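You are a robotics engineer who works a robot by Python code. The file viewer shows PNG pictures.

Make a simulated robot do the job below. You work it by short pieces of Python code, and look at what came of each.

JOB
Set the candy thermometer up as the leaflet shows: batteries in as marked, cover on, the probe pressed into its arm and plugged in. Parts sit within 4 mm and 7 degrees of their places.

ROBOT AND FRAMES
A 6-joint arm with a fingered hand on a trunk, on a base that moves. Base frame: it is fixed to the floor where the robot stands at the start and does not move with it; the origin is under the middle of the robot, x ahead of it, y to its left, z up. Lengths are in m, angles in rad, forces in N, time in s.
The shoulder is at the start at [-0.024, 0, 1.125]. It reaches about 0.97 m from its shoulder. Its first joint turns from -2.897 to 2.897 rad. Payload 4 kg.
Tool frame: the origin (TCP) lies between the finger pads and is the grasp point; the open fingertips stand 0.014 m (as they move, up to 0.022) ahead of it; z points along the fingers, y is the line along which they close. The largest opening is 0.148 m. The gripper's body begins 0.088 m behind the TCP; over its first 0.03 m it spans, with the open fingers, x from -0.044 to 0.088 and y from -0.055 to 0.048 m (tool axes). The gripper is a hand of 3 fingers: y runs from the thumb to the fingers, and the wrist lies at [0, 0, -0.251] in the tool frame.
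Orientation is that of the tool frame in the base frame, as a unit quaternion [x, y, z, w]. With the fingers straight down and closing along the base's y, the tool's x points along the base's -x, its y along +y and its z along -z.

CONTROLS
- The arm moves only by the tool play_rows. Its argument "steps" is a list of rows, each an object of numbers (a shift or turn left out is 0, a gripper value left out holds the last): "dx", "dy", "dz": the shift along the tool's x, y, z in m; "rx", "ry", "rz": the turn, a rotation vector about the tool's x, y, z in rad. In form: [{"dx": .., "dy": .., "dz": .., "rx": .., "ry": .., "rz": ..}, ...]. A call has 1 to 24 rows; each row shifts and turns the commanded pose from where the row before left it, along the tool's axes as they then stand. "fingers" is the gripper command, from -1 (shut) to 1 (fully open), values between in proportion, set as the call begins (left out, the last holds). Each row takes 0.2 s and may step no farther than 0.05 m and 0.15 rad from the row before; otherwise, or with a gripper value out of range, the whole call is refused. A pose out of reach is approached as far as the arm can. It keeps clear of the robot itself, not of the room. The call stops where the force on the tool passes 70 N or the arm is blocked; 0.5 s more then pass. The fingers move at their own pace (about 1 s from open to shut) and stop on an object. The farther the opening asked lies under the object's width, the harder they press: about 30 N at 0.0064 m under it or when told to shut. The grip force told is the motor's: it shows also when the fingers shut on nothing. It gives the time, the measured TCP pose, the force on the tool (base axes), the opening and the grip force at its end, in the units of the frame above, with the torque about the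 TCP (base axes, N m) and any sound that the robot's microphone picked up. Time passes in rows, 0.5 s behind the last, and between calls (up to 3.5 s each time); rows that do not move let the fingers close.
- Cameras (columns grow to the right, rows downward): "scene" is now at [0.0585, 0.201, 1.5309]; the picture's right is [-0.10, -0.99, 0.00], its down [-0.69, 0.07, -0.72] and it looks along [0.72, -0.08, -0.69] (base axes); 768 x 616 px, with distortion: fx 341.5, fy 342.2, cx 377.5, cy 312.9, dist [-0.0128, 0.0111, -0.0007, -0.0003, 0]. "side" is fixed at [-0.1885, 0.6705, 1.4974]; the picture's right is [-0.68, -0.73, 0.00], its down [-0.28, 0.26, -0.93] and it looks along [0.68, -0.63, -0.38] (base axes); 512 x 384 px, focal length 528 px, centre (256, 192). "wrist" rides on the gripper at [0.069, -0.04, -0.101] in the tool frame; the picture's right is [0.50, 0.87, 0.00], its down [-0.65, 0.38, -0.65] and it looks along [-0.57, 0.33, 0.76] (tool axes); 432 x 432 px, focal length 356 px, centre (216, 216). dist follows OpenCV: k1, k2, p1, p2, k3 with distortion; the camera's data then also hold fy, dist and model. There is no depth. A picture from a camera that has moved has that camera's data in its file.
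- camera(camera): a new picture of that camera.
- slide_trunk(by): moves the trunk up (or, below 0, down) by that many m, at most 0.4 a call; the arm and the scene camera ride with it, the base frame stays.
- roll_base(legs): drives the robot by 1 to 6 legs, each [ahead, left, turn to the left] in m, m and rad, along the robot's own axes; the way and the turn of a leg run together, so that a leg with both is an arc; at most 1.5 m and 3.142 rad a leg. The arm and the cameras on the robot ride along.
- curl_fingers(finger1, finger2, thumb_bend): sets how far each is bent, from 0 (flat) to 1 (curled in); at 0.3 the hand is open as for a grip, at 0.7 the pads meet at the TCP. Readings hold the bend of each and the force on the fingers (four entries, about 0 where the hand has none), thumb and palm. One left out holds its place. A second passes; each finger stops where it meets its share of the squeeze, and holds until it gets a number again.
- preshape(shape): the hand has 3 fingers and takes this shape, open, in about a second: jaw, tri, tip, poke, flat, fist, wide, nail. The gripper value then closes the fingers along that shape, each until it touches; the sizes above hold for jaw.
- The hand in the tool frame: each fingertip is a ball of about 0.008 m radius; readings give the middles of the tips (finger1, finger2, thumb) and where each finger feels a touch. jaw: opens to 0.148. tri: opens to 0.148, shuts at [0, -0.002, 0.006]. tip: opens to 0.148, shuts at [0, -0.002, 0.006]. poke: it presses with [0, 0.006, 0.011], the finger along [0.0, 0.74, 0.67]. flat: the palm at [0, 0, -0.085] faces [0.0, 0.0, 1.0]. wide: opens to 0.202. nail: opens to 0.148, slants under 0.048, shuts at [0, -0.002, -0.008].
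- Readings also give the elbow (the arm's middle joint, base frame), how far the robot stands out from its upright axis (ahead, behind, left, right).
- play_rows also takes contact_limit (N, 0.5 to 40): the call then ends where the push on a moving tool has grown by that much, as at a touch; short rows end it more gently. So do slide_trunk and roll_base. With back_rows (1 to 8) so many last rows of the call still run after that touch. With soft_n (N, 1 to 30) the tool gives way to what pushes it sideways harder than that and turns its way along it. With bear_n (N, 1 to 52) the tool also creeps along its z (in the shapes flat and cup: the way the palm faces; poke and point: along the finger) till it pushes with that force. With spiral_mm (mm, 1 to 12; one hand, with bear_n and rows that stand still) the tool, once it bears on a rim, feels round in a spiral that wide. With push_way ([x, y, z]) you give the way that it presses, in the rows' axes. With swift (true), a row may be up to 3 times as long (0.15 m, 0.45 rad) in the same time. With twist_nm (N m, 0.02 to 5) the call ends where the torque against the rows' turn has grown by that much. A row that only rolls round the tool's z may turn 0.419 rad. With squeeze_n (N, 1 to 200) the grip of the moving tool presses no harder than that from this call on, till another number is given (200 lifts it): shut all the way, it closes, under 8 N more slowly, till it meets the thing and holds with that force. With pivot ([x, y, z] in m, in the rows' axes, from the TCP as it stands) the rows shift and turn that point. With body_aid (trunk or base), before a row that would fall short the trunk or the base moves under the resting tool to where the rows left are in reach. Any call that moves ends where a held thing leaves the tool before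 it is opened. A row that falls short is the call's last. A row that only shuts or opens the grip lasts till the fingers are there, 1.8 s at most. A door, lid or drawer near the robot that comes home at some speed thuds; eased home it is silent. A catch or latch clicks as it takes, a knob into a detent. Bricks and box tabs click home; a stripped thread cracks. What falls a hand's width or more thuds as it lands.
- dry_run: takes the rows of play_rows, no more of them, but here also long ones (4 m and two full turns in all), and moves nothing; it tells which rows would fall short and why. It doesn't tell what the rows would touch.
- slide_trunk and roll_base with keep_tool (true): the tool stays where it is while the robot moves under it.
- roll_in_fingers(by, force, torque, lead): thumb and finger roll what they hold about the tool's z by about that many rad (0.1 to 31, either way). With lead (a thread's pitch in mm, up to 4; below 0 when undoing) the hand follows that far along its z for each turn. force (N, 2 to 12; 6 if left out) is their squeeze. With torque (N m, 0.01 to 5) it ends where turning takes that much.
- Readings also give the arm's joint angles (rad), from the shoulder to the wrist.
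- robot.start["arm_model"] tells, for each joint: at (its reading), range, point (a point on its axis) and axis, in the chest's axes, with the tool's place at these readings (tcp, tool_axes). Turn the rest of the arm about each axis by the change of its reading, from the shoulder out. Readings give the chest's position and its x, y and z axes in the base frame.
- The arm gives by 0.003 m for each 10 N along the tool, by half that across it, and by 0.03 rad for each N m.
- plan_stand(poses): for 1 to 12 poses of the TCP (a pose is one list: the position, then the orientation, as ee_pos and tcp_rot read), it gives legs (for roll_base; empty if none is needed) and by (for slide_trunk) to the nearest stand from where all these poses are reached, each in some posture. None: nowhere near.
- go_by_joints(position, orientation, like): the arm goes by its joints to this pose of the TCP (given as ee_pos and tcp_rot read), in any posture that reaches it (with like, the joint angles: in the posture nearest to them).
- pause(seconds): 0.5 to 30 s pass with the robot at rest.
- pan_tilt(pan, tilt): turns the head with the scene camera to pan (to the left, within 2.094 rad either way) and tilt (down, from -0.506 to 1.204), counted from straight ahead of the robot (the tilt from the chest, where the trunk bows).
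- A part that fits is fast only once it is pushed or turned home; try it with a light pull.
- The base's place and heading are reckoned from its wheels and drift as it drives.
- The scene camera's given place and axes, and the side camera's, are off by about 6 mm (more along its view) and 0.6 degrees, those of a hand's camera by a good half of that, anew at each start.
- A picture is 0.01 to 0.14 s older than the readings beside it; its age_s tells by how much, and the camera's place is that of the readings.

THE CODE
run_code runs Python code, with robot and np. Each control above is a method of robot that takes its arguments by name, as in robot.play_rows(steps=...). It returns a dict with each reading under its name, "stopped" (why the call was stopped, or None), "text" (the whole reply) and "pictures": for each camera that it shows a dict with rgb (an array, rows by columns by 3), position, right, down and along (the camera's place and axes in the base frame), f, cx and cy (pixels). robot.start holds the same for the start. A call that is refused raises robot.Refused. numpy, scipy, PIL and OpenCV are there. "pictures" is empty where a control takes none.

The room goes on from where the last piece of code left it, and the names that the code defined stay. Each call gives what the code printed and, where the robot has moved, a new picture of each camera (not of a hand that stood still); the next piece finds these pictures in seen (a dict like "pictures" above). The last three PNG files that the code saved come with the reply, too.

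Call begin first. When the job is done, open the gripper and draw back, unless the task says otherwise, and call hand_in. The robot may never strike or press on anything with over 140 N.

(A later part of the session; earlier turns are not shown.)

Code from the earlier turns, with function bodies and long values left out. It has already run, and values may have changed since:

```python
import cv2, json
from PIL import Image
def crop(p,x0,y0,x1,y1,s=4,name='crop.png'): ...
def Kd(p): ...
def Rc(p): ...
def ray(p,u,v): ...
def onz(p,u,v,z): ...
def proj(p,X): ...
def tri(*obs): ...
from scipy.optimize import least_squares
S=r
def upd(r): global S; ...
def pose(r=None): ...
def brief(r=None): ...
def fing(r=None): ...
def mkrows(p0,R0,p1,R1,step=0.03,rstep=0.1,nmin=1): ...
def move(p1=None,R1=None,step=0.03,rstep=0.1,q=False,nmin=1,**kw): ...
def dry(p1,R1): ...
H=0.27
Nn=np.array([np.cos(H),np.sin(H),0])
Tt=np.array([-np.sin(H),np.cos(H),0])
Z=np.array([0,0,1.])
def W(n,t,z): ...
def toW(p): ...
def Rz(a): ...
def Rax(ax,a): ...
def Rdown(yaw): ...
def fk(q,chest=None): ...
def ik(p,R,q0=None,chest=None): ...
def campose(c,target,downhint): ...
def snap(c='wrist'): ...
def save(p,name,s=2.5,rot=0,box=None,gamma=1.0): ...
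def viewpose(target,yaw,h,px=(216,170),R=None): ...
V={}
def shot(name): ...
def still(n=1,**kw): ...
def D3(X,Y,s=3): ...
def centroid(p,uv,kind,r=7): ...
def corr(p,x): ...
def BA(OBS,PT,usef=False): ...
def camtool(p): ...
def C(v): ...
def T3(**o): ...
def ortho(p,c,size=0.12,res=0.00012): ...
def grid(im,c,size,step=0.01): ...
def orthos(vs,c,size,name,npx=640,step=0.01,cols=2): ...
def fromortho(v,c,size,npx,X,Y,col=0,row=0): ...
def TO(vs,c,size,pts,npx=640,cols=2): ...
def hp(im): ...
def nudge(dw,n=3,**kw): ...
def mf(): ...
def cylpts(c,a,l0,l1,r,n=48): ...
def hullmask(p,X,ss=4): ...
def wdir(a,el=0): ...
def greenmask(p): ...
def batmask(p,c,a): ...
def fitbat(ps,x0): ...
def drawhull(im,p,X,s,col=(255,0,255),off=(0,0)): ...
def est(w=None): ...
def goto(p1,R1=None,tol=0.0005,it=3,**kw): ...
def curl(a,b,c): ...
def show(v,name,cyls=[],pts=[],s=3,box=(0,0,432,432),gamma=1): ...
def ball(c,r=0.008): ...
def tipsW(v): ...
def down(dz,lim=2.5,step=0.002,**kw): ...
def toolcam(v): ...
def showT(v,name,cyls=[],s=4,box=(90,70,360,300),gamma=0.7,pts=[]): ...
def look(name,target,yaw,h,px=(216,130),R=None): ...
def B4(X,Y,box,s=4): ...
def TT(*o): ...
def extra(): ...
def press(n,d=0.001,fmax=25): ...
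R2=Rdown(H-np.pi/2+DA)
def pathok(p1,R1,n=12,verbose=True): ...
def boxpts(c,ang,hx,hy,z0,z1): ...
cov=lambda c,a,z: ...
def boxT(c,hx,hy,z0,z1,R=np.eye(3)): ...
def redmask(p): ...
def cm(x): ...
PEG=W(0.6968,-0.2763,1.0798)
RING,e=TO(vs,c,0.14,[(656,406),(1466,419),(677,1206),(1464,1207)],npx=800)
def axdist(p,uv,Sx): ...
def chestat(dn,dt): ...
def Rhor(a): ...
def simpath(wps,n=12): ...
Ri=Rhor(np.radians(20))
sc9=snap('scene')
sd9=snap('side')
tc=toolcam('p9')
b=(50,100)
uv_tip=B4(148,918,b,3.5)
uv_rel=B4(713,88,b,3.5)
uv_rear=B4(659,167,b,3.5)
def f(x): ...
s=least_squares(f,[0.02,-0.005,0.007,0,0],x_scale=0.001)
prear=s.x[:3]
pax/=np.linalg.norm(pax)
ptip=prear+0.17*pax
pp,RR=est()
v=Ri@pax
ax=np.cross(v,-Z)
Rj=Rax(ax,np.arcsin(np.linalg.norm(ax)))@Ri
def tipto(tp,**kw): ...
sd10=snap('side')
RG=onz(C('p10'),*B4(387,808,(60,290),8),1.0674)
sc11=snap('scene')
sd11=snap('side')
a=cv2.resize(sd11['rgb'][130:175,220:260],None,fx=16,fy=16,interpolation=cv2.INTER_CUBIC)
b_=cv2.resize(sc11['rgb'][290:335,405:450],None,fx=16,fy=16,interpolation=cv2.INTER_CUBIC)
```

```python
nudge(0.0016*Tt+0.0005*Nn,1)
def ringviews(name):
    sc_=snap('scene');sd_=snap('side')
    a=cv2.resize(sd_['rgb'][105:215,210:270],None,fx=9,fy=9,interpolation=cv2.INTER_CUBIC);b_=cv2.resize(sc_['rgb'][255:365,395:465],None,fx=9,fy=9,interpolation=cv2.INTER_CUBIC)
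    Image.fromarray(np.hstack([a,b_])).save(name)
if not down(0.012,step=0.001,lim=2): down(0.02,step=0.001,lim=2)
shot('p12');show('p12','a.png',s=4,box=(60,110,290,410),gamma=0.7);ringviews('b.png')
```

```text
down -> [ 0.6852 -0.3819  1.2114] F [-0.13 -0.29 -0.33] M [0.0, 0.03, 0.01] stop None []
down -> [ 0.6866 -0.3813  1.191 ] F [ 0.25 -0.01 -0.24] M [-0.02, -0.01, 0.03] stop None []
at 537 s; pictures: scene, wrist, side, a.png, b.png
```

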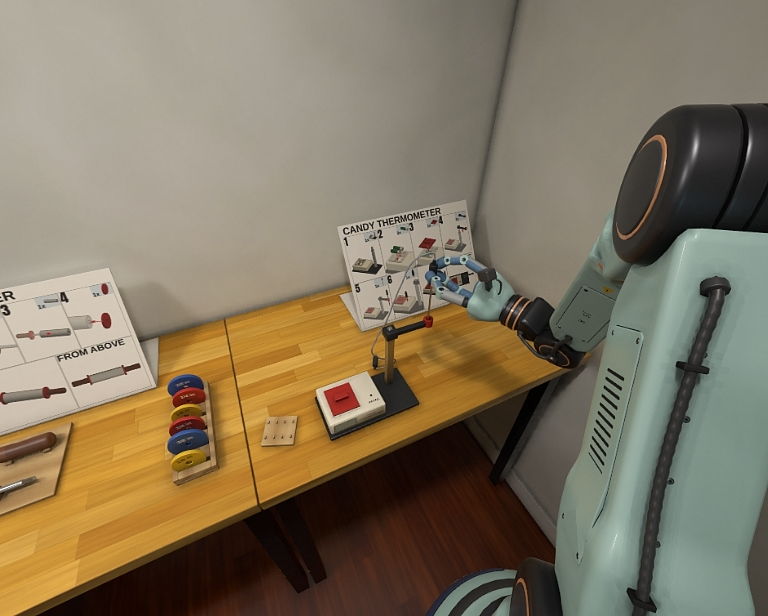

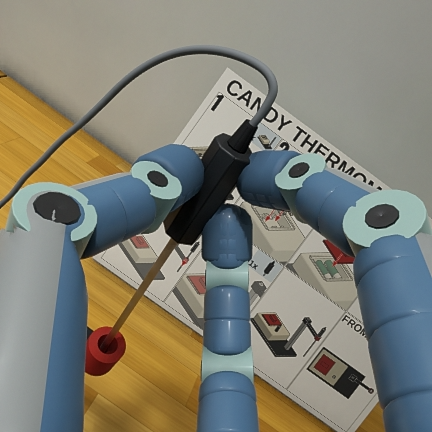

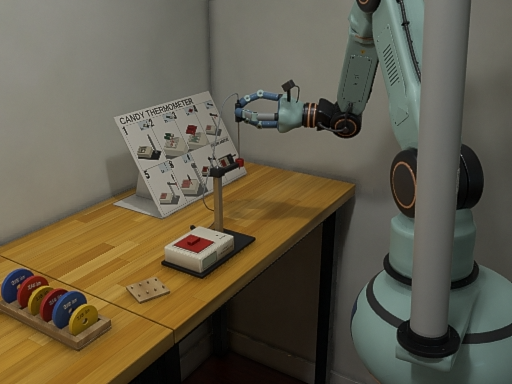

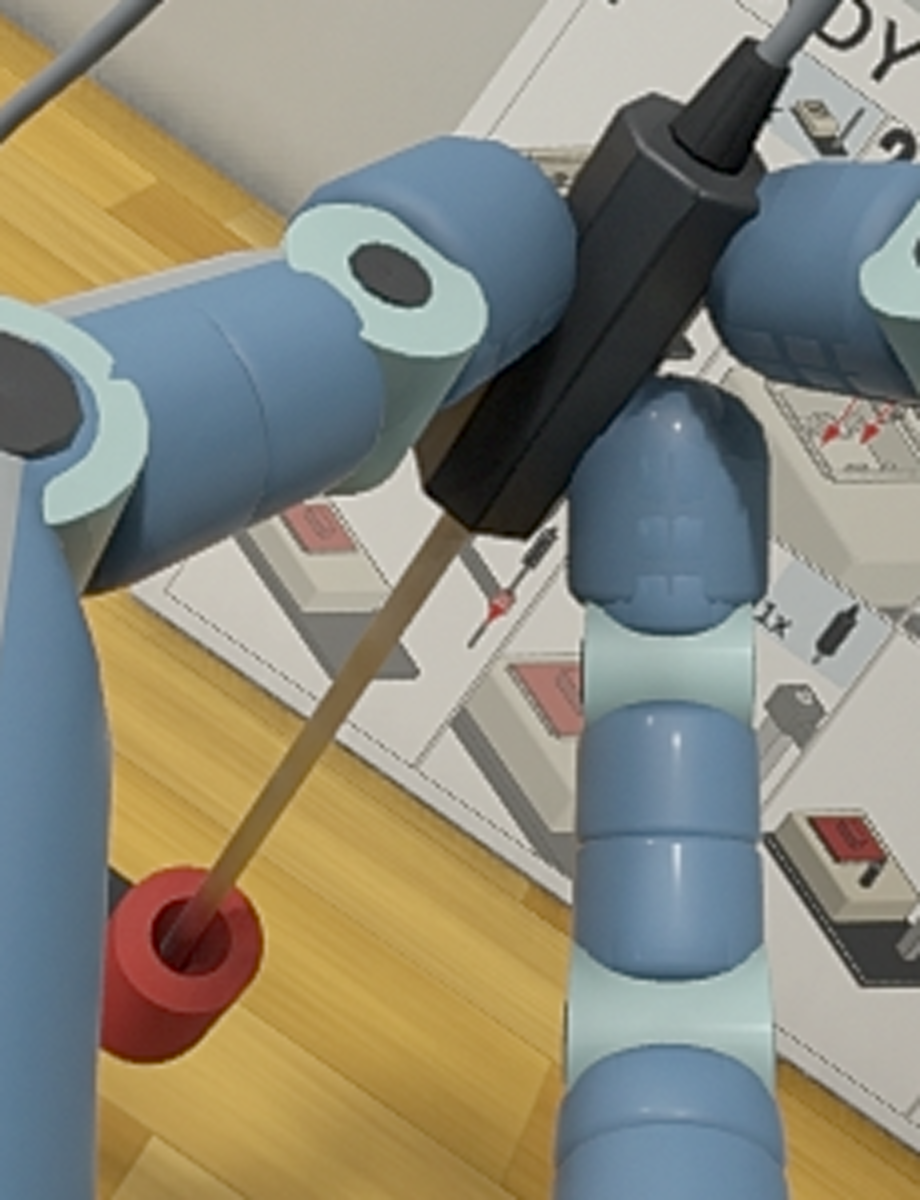

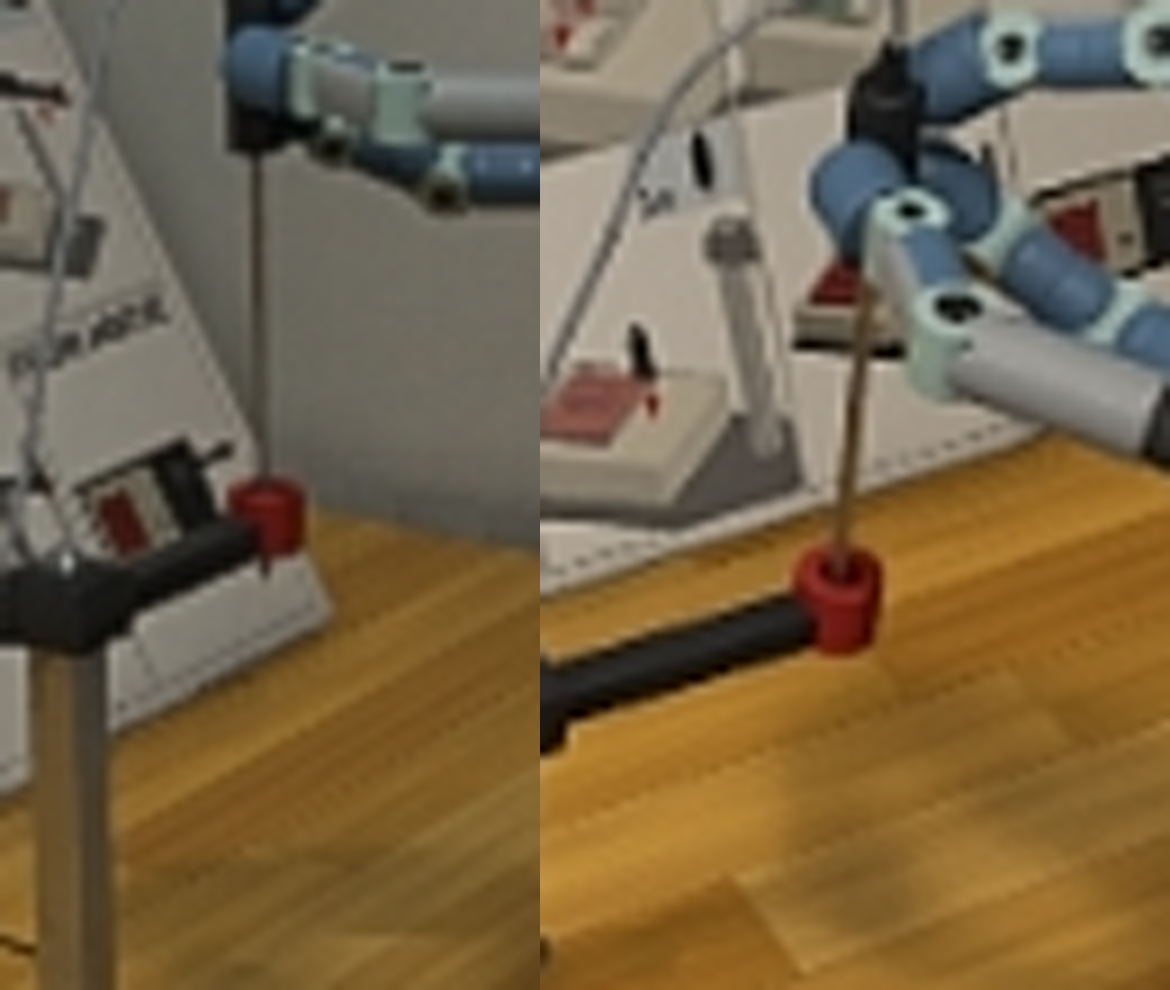

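```python
for i in range(4):
    z=est()[0][2]
    if z<1.112: break
    if down(min(0.024,z-1.108),step=0.002,lim=2.5): break
shot('p13');show('p13','a.png',s=4,box=(60,110,290,410),gamma=0.7);ringviews('b.png');fing()
```

```text
down -> [ 0.6861 -0.3818  1.1682] F [ 0.11  0.1  -0.76] M [0.02, 0.02, 0.01] stop None []
down -> [ 0.6854 -0.3823  1.1438] F [ 0.23 -0.11 -0.04] M [-0.01, -0.03, 0.01] stop None []
down -> [ 0.6852 -0.3826  1.1202] F [ 0.   -0.13 -0.16] M [0.0, -0.03, 0.02] stop None []
down -> [ 0.684  -0.383   1.1081] F [ 0.47 -0.31 -0.15] M [-0.07, -0.02, 0.02] stop None []
bend [0.67, 0.67, 0.66] ff [8.2, 9.4, 0.0, 0.0, 16.4, 0.0] tips [[0.0112, 0.0068, 0.0061], [-0.0116, 0.0084, 0.0062], [-0.0003, -0.0183, 0.0067]]
at 550 s; pictures: scene, wrist, side, a.png, b.png
```

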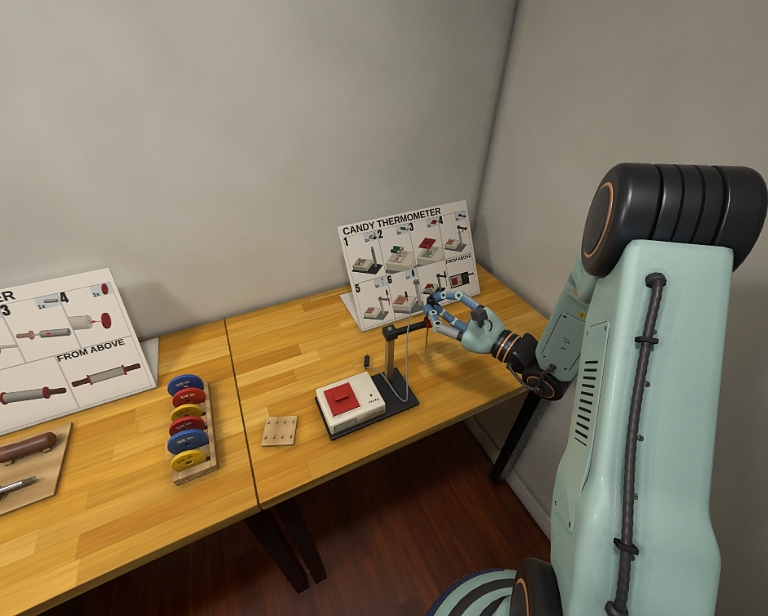

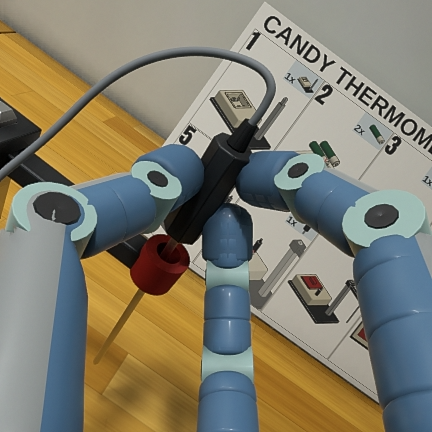

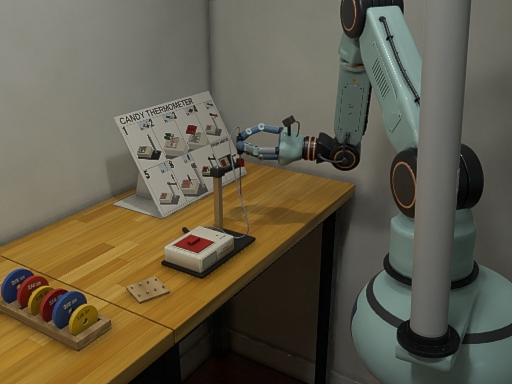

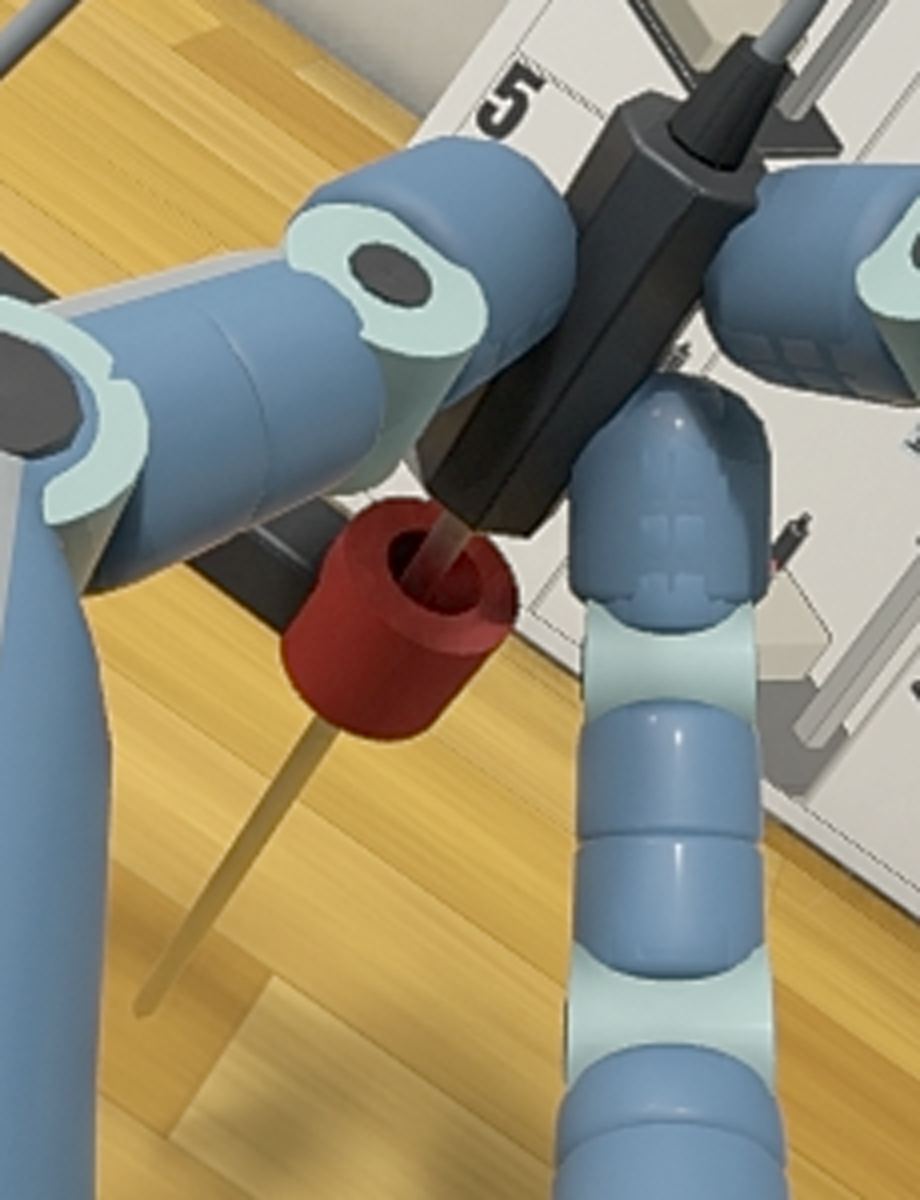

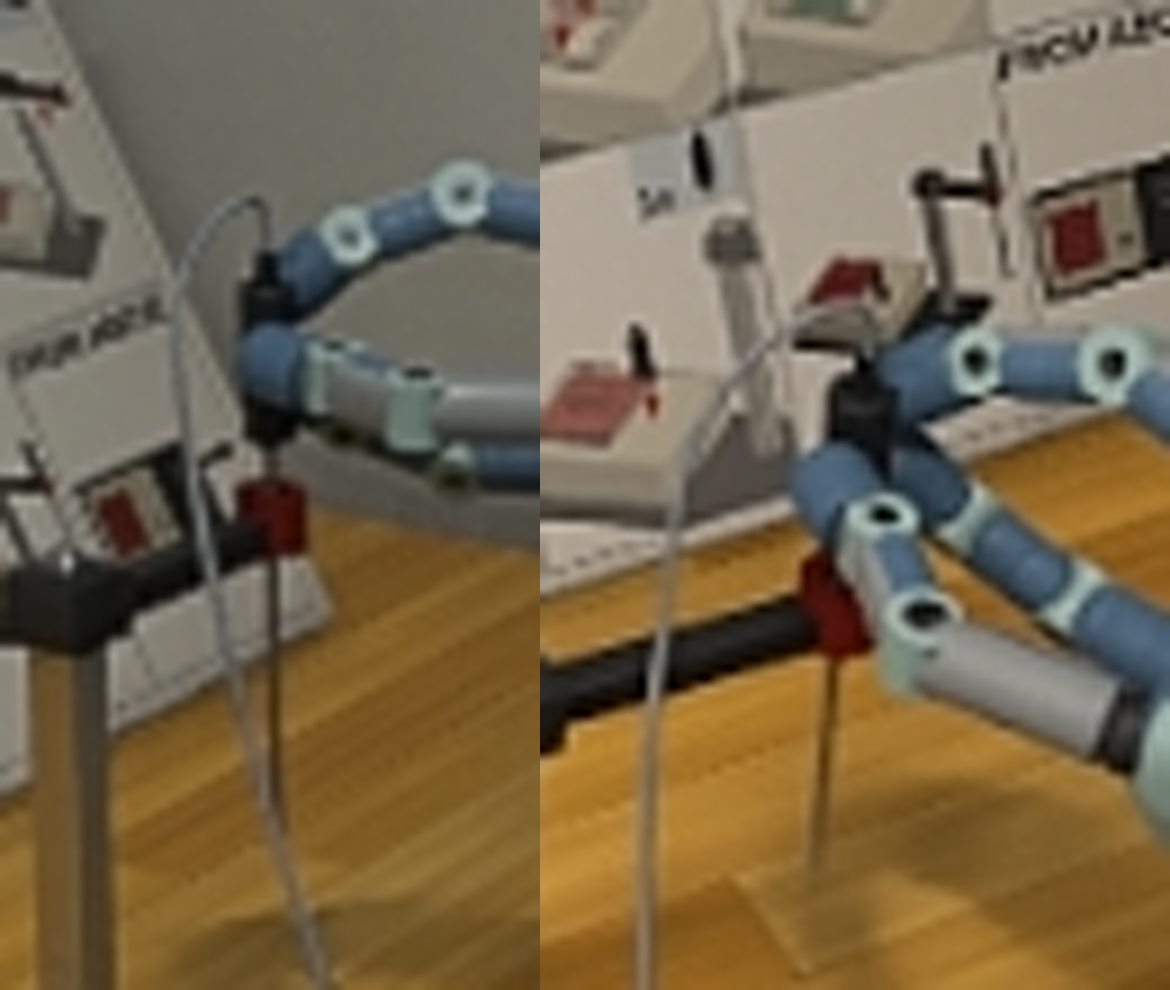

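```python
nudge(0.0008*Nn+0.0004*Tt,1)
down(0.005,step=0.001,lim=2.5)
def press(n,d=0.001,fmax=25,after=2):
    heard=None
    for i in range(n):
        nudge([0,0,-d],2);ex=extra();print(i,toW(est()[0]),mf(),S['moment'],ex)
        if ex and heard is None: heard=i
        if mf()[2]>fmax or S['stopped'] or (heard is not None and i>=heard+after): break
press(20,fmax=8)
shot('p14');show('p14','a.png',s=4,box=(60,110,290,410),gamma=0.7);ringviews('b.png');fing()
```

```text
down -> [ 0.686  -0.3825  1.1022] F [ 0.16 -0.85 -0.36] M [0.02, 0.01, -0.01] stop None []
0 [ 0.686  -0.3824  1.102 ] [ 0.17 -0.64 -0.14] [-0.03, 0.0, 0.02] []
1 [ 0.6864 -0.3823  1.1009] [-0.02 -1.3  -0.23] [-0.04, -0.03, 0.02] []
2 [ 0.6864 -0.3826  1.0998] [ 0.12 -0.85 -0.12] [-0.03, -0.03, -0.03] []
3 [ 0.6866 -0.3824  1.0989] [ 0.73 -0.38  0.06] [-0.02, -0.04, -0.02] []
4 [ 0.6861 -0.3824  1.0984] [-0.1  -0.55 -0.26] [0.0, 0.01, -0.02] []
5 [ 0.6856 -0.3827  1.0969] [ 0.41 -0.46 -0.28] [0.0, -0.03, -0.01] []
6 [ 0.6852 -0.3825  1.0952] [ 0.29 -0.97 -0.11] [0.01, 0.0, 0.01] []
7 [ 0.6857 -0.3833  1.0946] [ 0.2  -0.69  0.26] [-0.03, -0.04, 0.0] []
8 [ 0.6851 -0.382   1.0932] [ 1.41 -1.64  0.11] [-0.05, 0.0, -0.01] []
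9 [ 0.6852 -0.3834  1.0928] [ 0.67 -2.21  0.93] [0.0, -0.03, -0.05] ['heard: snap']
10 [ 0.6856 -0.3837  1.0926] [ 1.15 -2.61  2.18] [0.07, -0.01, -0.02] []
11 [ 0.6856 -0.3837  1.0925] [ 1.42 -3.21  2.31] [-0.01, -0.01, -0.01] []
bend [0.67, 0.67, 0.66] ff [9.6, 9.2, 0.0, 0.0, 15.3, 0.0] tips [[0.0112, 0.0068, 0.0061], [-0.0098, 0.008, 0.0063], [0.0001, -0.0181, 0.0059]]
at 564 s; pictures: scene, wrist, side, a.png, b.png
```

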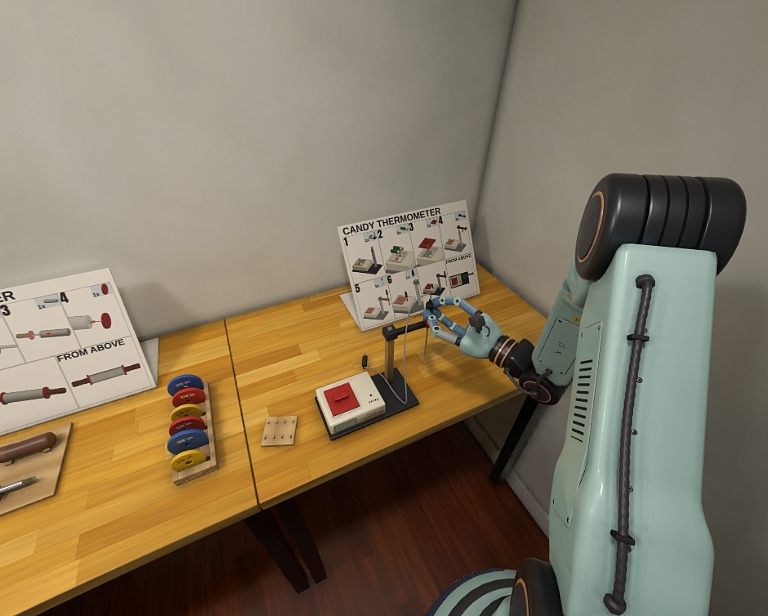

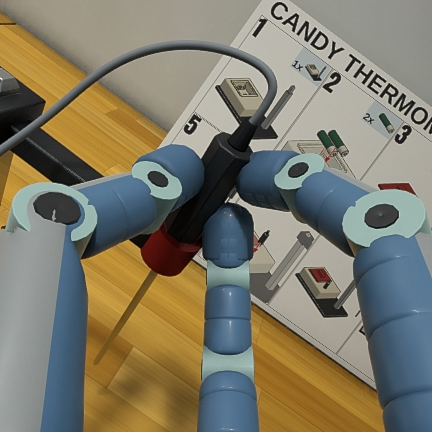

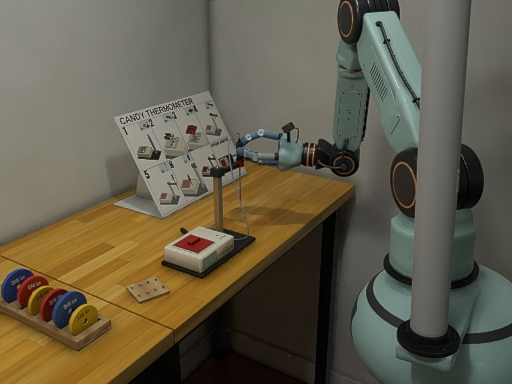

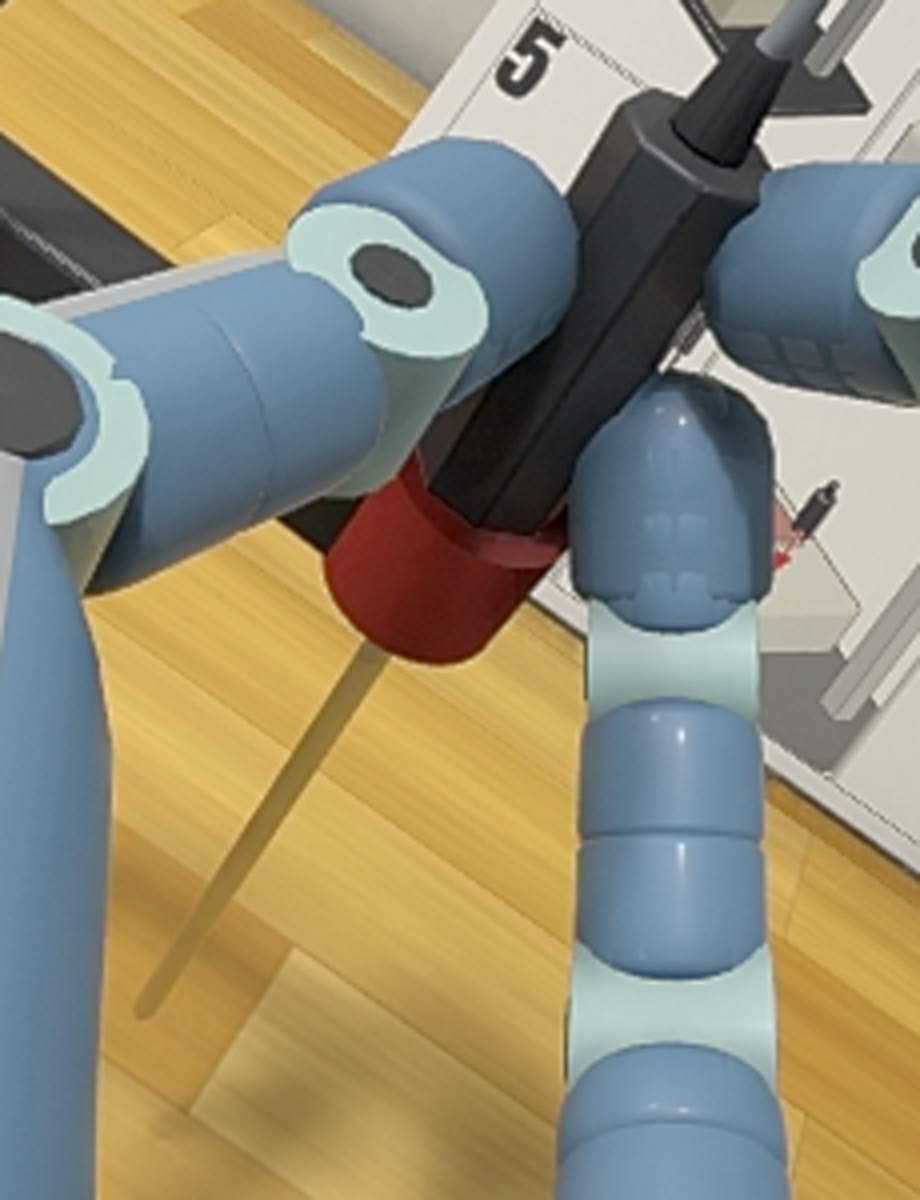

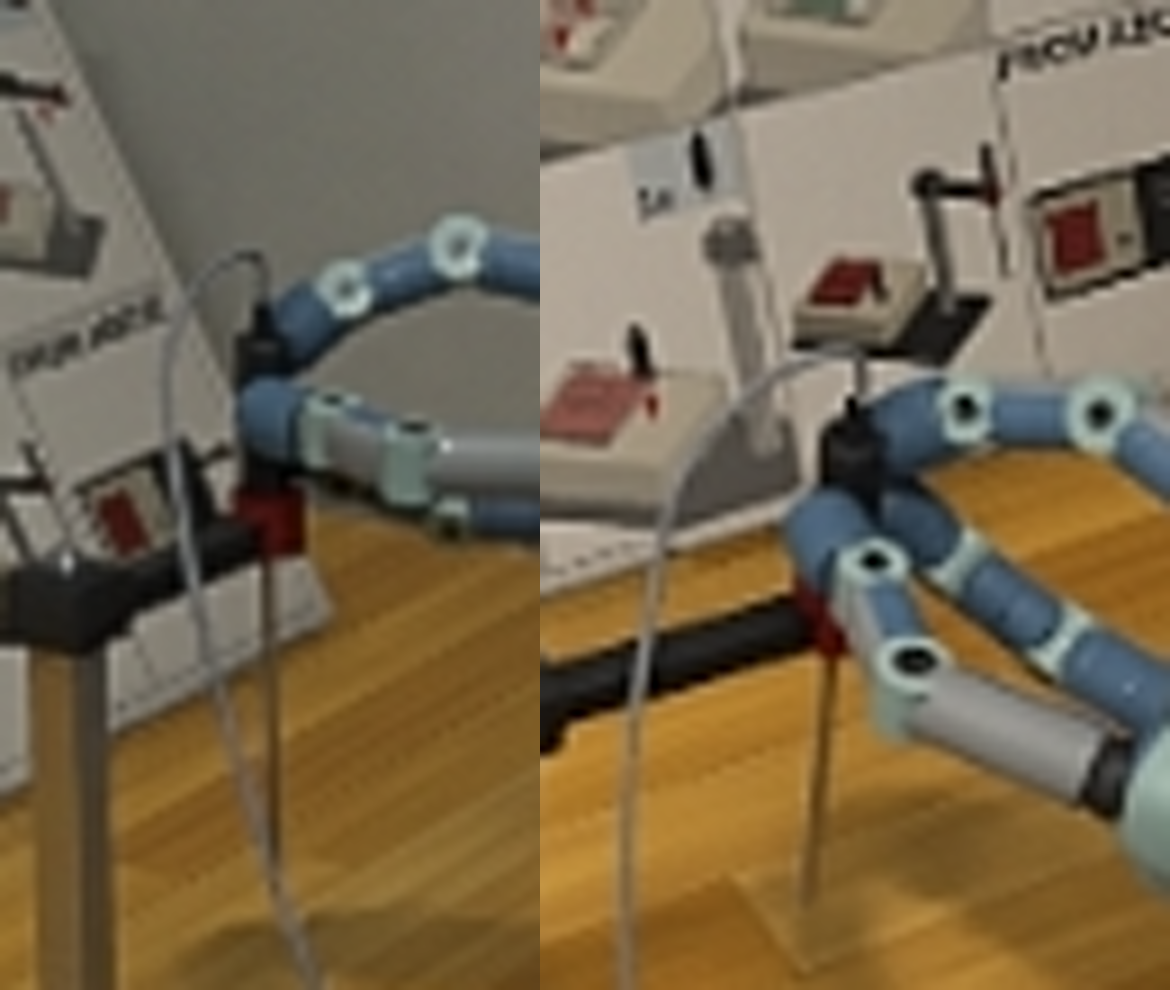

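```python
nudge(-0.001*Tt,2);print(mf())
press(4,fmax=5.5)
for i in range(7):
    nudge([0,0,0.001],2);print(toW(est()[0]),mf(),extra())
    if mf()[2]<1.2: break
still(6,fingers=-0.35);fing();print(mf(),extra())
p0,R0=pose()
move(p0-0.06*R0[:,2],step=0.005,contact_limit=4)
shot('p15');save(V['p15'],'a.png',3,0);ringviews('b.png')
```

```text
[ 0.86 -2.4   2.81]
0 [ 0.6866 -0.3843  1.0916] [ 0.79 -3.    5.  ] [0.1, -0.03, 0.01] []
1 [ 0.6865 -0.3847  1.0916] [ 0.78 -3.08  5.49] [0.09, -0.01, -0.01] []
2 [ 0.6854 -0.3845  1.0907] [ 2.23 -2.7   8.01] [0.12, -0.02, -0.02] []
[ 0.6856 -0.3846  1.0911] [ 0.81 -2.47  7.2 ] []
[ 0.6867 -0.385   1.0905] [ 0.37 -3.81  4.14] []
[ 0.6866 -0.3839  1.0916] [ 0.88 -4.15  2.24] []
[ 0.6861 -0.3843  1.0922] [ 1.1  -4.64  2.07] []
[ 0.686  -0.3834  1.0939] [ 0.78 -3.37  0.6 ] []
bend [0.57, 0.57, 0.57] ff [0.1, 0.0, 0.1, 0.0, 0.0, 0.1] tips [[0.0278, 0.0163, 0.0062], [-0.0278, 0.0157, 0.0062], [0.0006, -0.0323, 0.0056]]
[-0.08 -0.67  0.1 ] []
t 575.0 p [ 0.7145 -0.2211  1.0912] z [0.815 0.579 0.025] y [ 0.579 -0.815 -0.001] F [0.3, 0.3, -0.6] M [-0.03, 0.01, -0.01] w 0.049 g 0.1 stop None q [0.918, 0.684, 0.0, 2.283, 1.883, 1.611, -1.428]
    joints allow a turn about the tool's z of: [4.363, -1.571]
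at 575 s; pictures: scene, wrist, side, a.png, b.png
```

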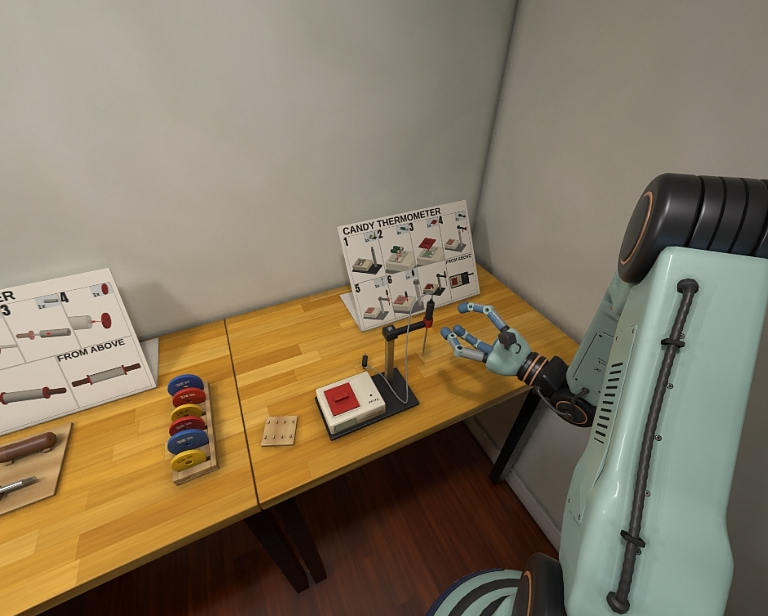

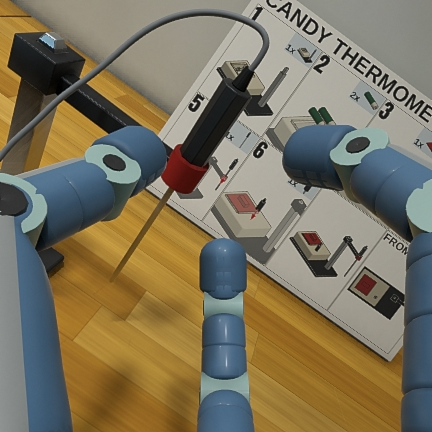

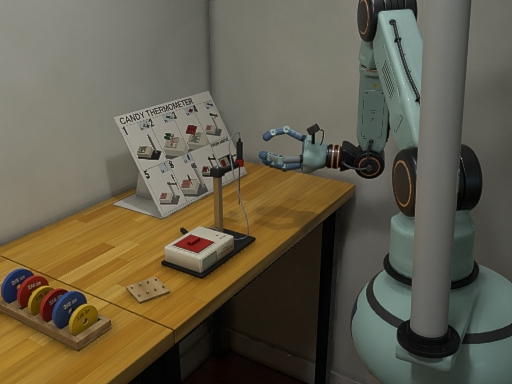

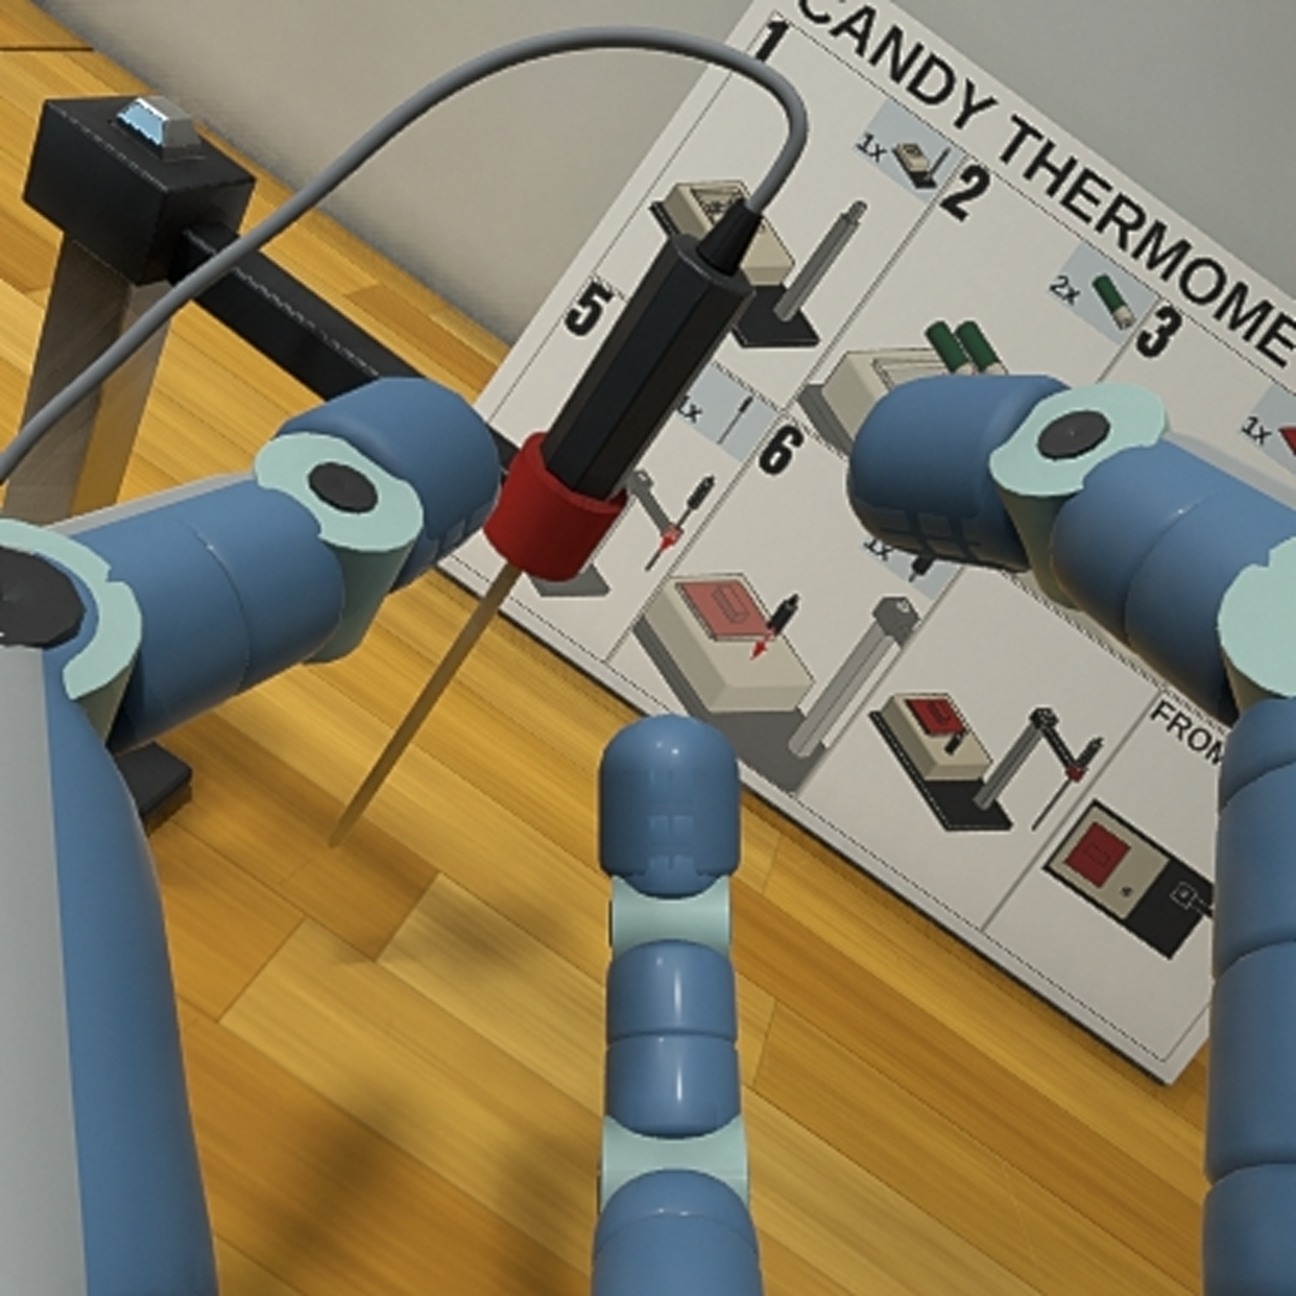

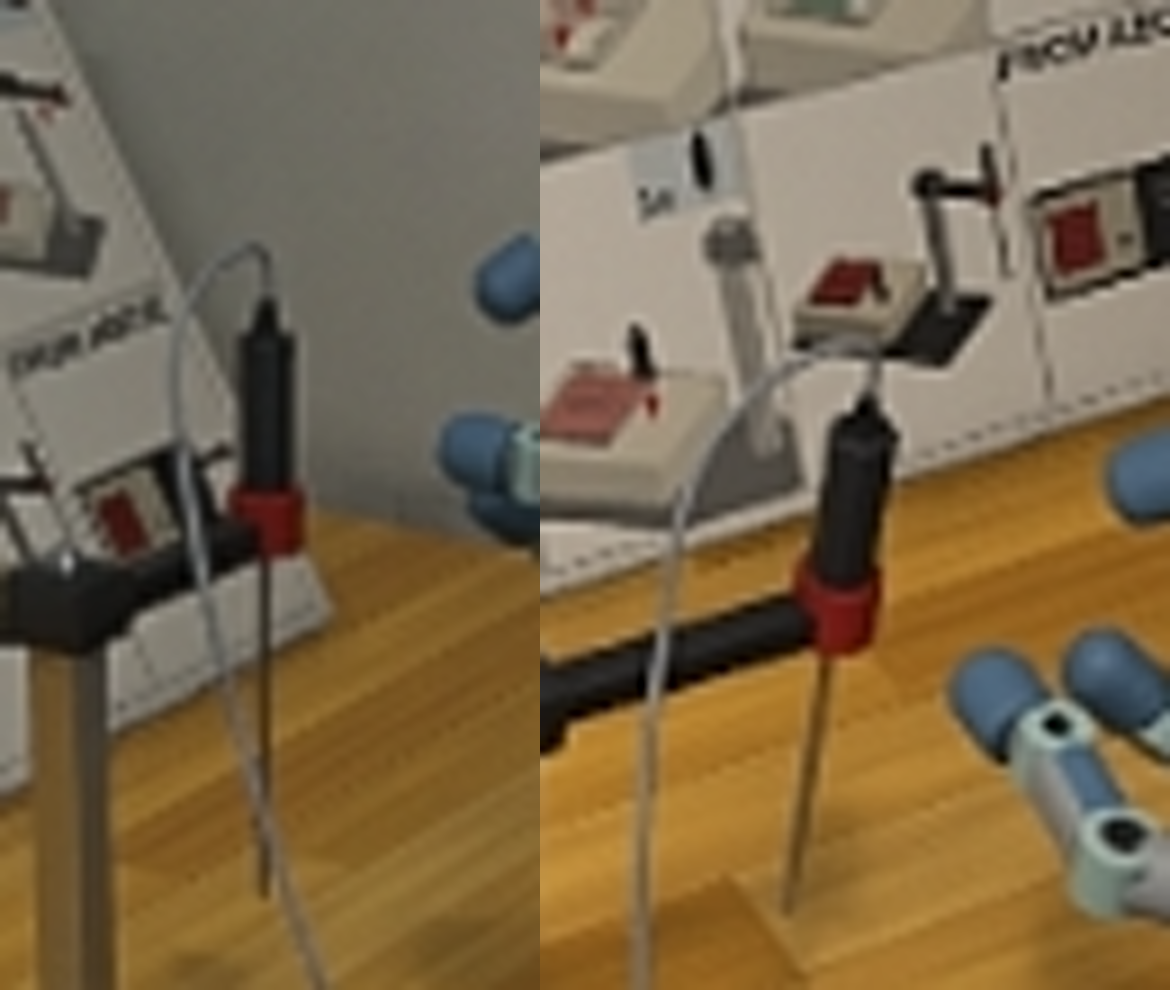

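```python
wps=[(W(0.63,-0.40,1.25),Ri),(W(0.76,-0.18,1.25),Ri),(W(0.78,-0.10,1.18),R2)]
simpath(wps)
for p1,R1 in wps:
    move(p1,R1,step=0.02,rstep=0.07,q=True)
    if S['stopped']: print(S['stopped']);break
upd(robot.roll_base(legs=[[0.06,0.0,0]],keep_tool=True));print(toW([*S['robot x, y, heading'][:2],0]),toW(pose()[0]))
upd(robot.preshape(shape='tip'))
upd(robot.pan_tilt(pan=-0.2,tilt=0.9))
p1,R1=viewpose(W(0.78,-0.24,0.887),H-0.52-1.57,0.27,(216,200));print(toW(p1))
if pathok(p1,R1): look('k1',(0.78,-0.24,0.887),H-0.52-1.57,0.27,px=(216,200))
save(V['k1'],'a.png',3,0)
```

```text
worst 0.0 maxdq 0.04 min|q6| 1.46 q [ 0.94  0.23  0.    2.29  1.84  1.46 -0.99] elbow [ 0.28 -0.3   1.52] wrist [ 0.39 -0.49  1.25]
worst 0.0 maxdq 0.07 min|q6| 1.09 q [ 0.19  0.19  0.    2.31  2.52  1.09 -1.24] elbow [ 0.31 -0.22  1.52] wrist [ 0.52 -0.27  1.25]
worst 0.0 maxdq 0.3 min|q6| 0.69 q [-0.17  0.6   0.    1.03 -0.01  1.44  0.19] elbow [ 0.44 -0.16  1.44] wrist [ 0.78 -0.1   1.43]
[ 0.2455 -0.1948  0.    ] [ 0.78   -0.1003  1.1774]
[ 0.7798 -0.1528  0.9982]
path worst 0.0 q [-0.09  0.58  0.    1.63 -0.01  0.87  0.61]
at 593 s; pictures: scene, wrist, side, a.png
```

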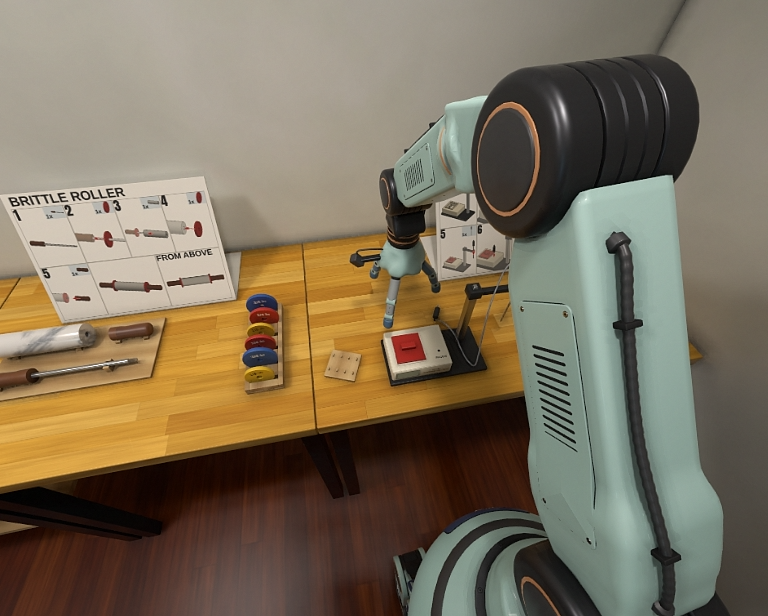

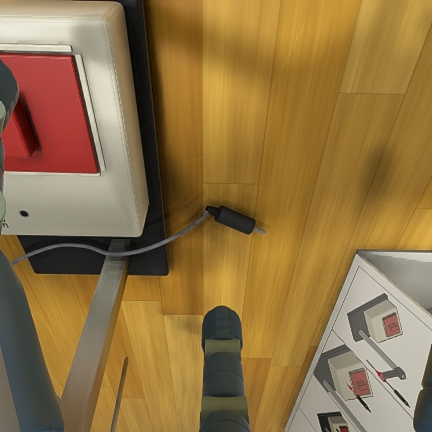

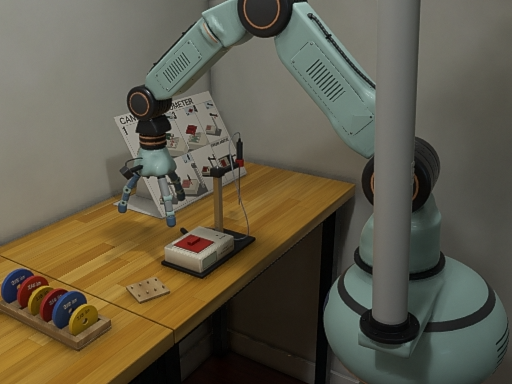

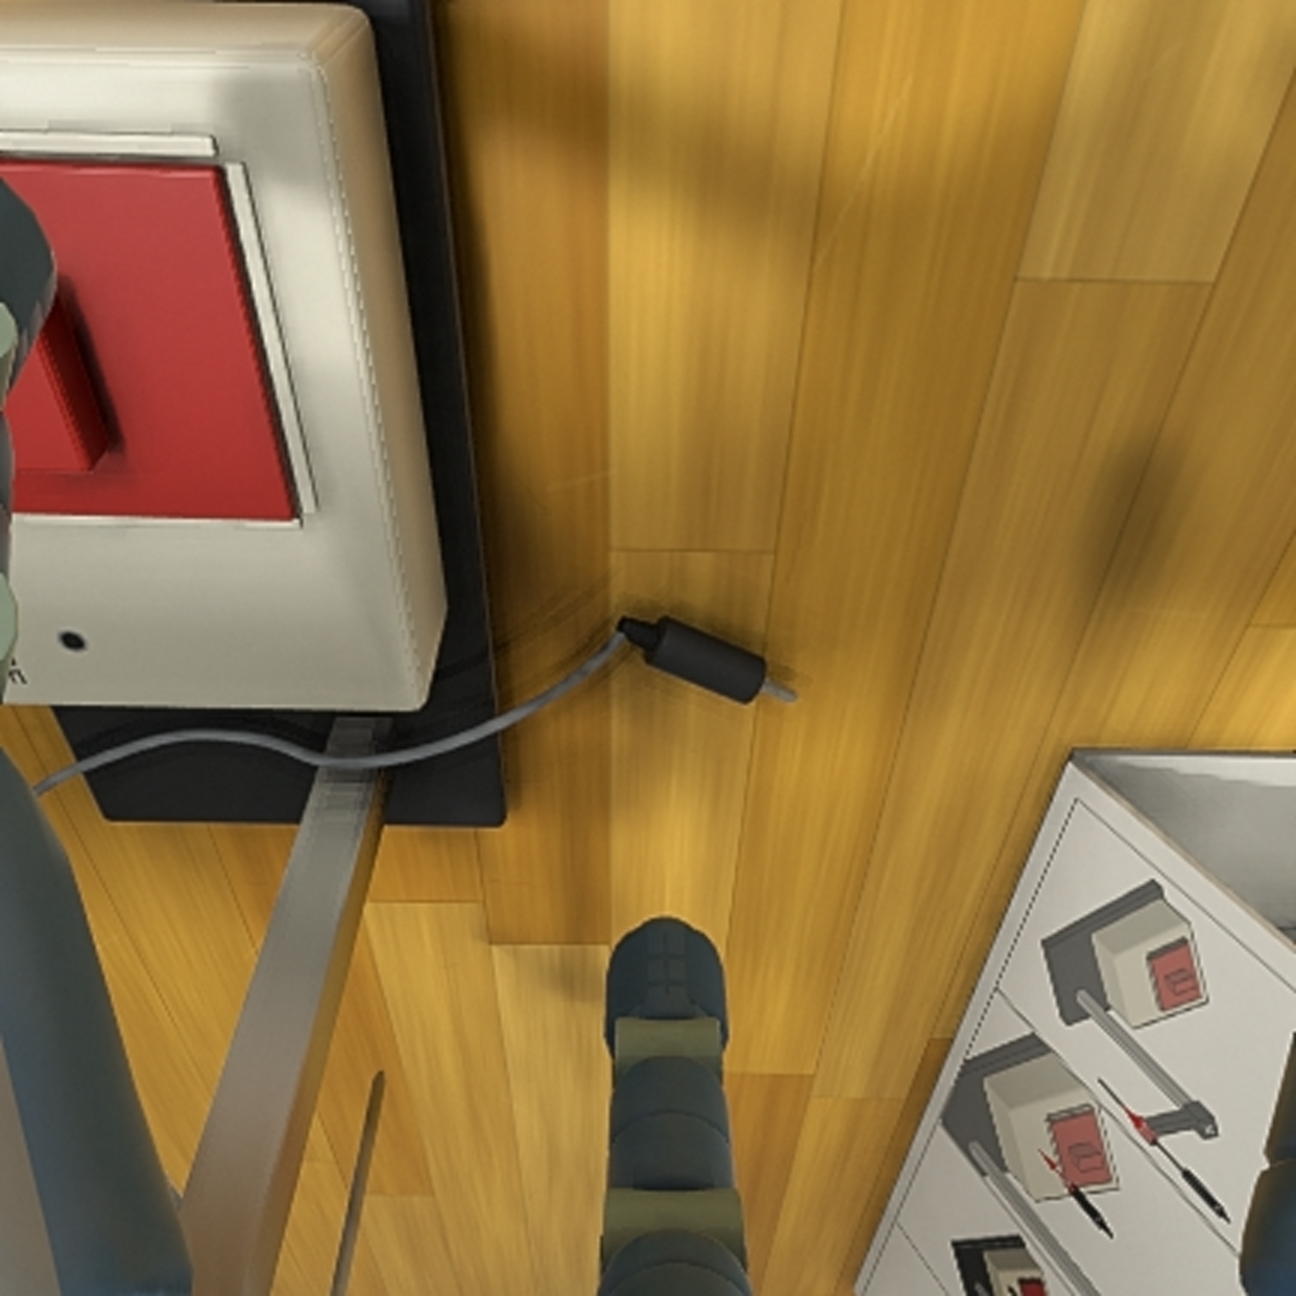

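```python
U3=lambda X,Y,s=3:((X+0.5)/s-0.5,(Y+0.5)/s-0.5)
for nm,uv in dict(relief=(622,625),rear=(656,640),front=(757,681),tip=(796,697)).items(): print(nm,toW(onz(C('k1'),*U3(*uv),0.888)))
SOCK=onz(C('k1'),*centroid(V['k1'],U3(71,640),'dark',6),0.9318);print('socket',toW(SOCK))
print('plate far edge',toW(onz(C('k1'),*U3(505,822),0.888)),toW(onz(C('k1'),*U3(440,100),0.888)))
move(W(0.84,-0.17,1.02),q=True)
p1,R1=viewpose(W(0.79,-0.258,0.888),H-0.52-2.6,0.25,(216,200));print(toW(p1))
if pathok(p1,R1): look('k2',(0.79,-0.258,0.888),H-0.52-2.6,0.25,px=(216,200))
orthos(['k1','k2'],(0.79,-0.258,0.888),0.09,'a.png',npx=800)
```

```text
relief [ 0.7666 -0.2445  0.888 ]
rear [ 0.7755 -0.2495  0.888 ]
front [ 0.803  -0.2639  0.888 ]
tip [ 0.8141 -0.2698  0.888 ]
socket [ 0.6529 -0.2134  0.9318]
plate far edge [ 0.7297 -0.3228  0.888 ] [ 0.7348 -0.1201  0.888 ]
[ 0.8541 -0.2193  0.9835]
path worst 0.0 q [0.03 0.77 0.   1.29 0.   1.   1.51]
at 597 s; pictures: scene, wrist, side, a.png
```

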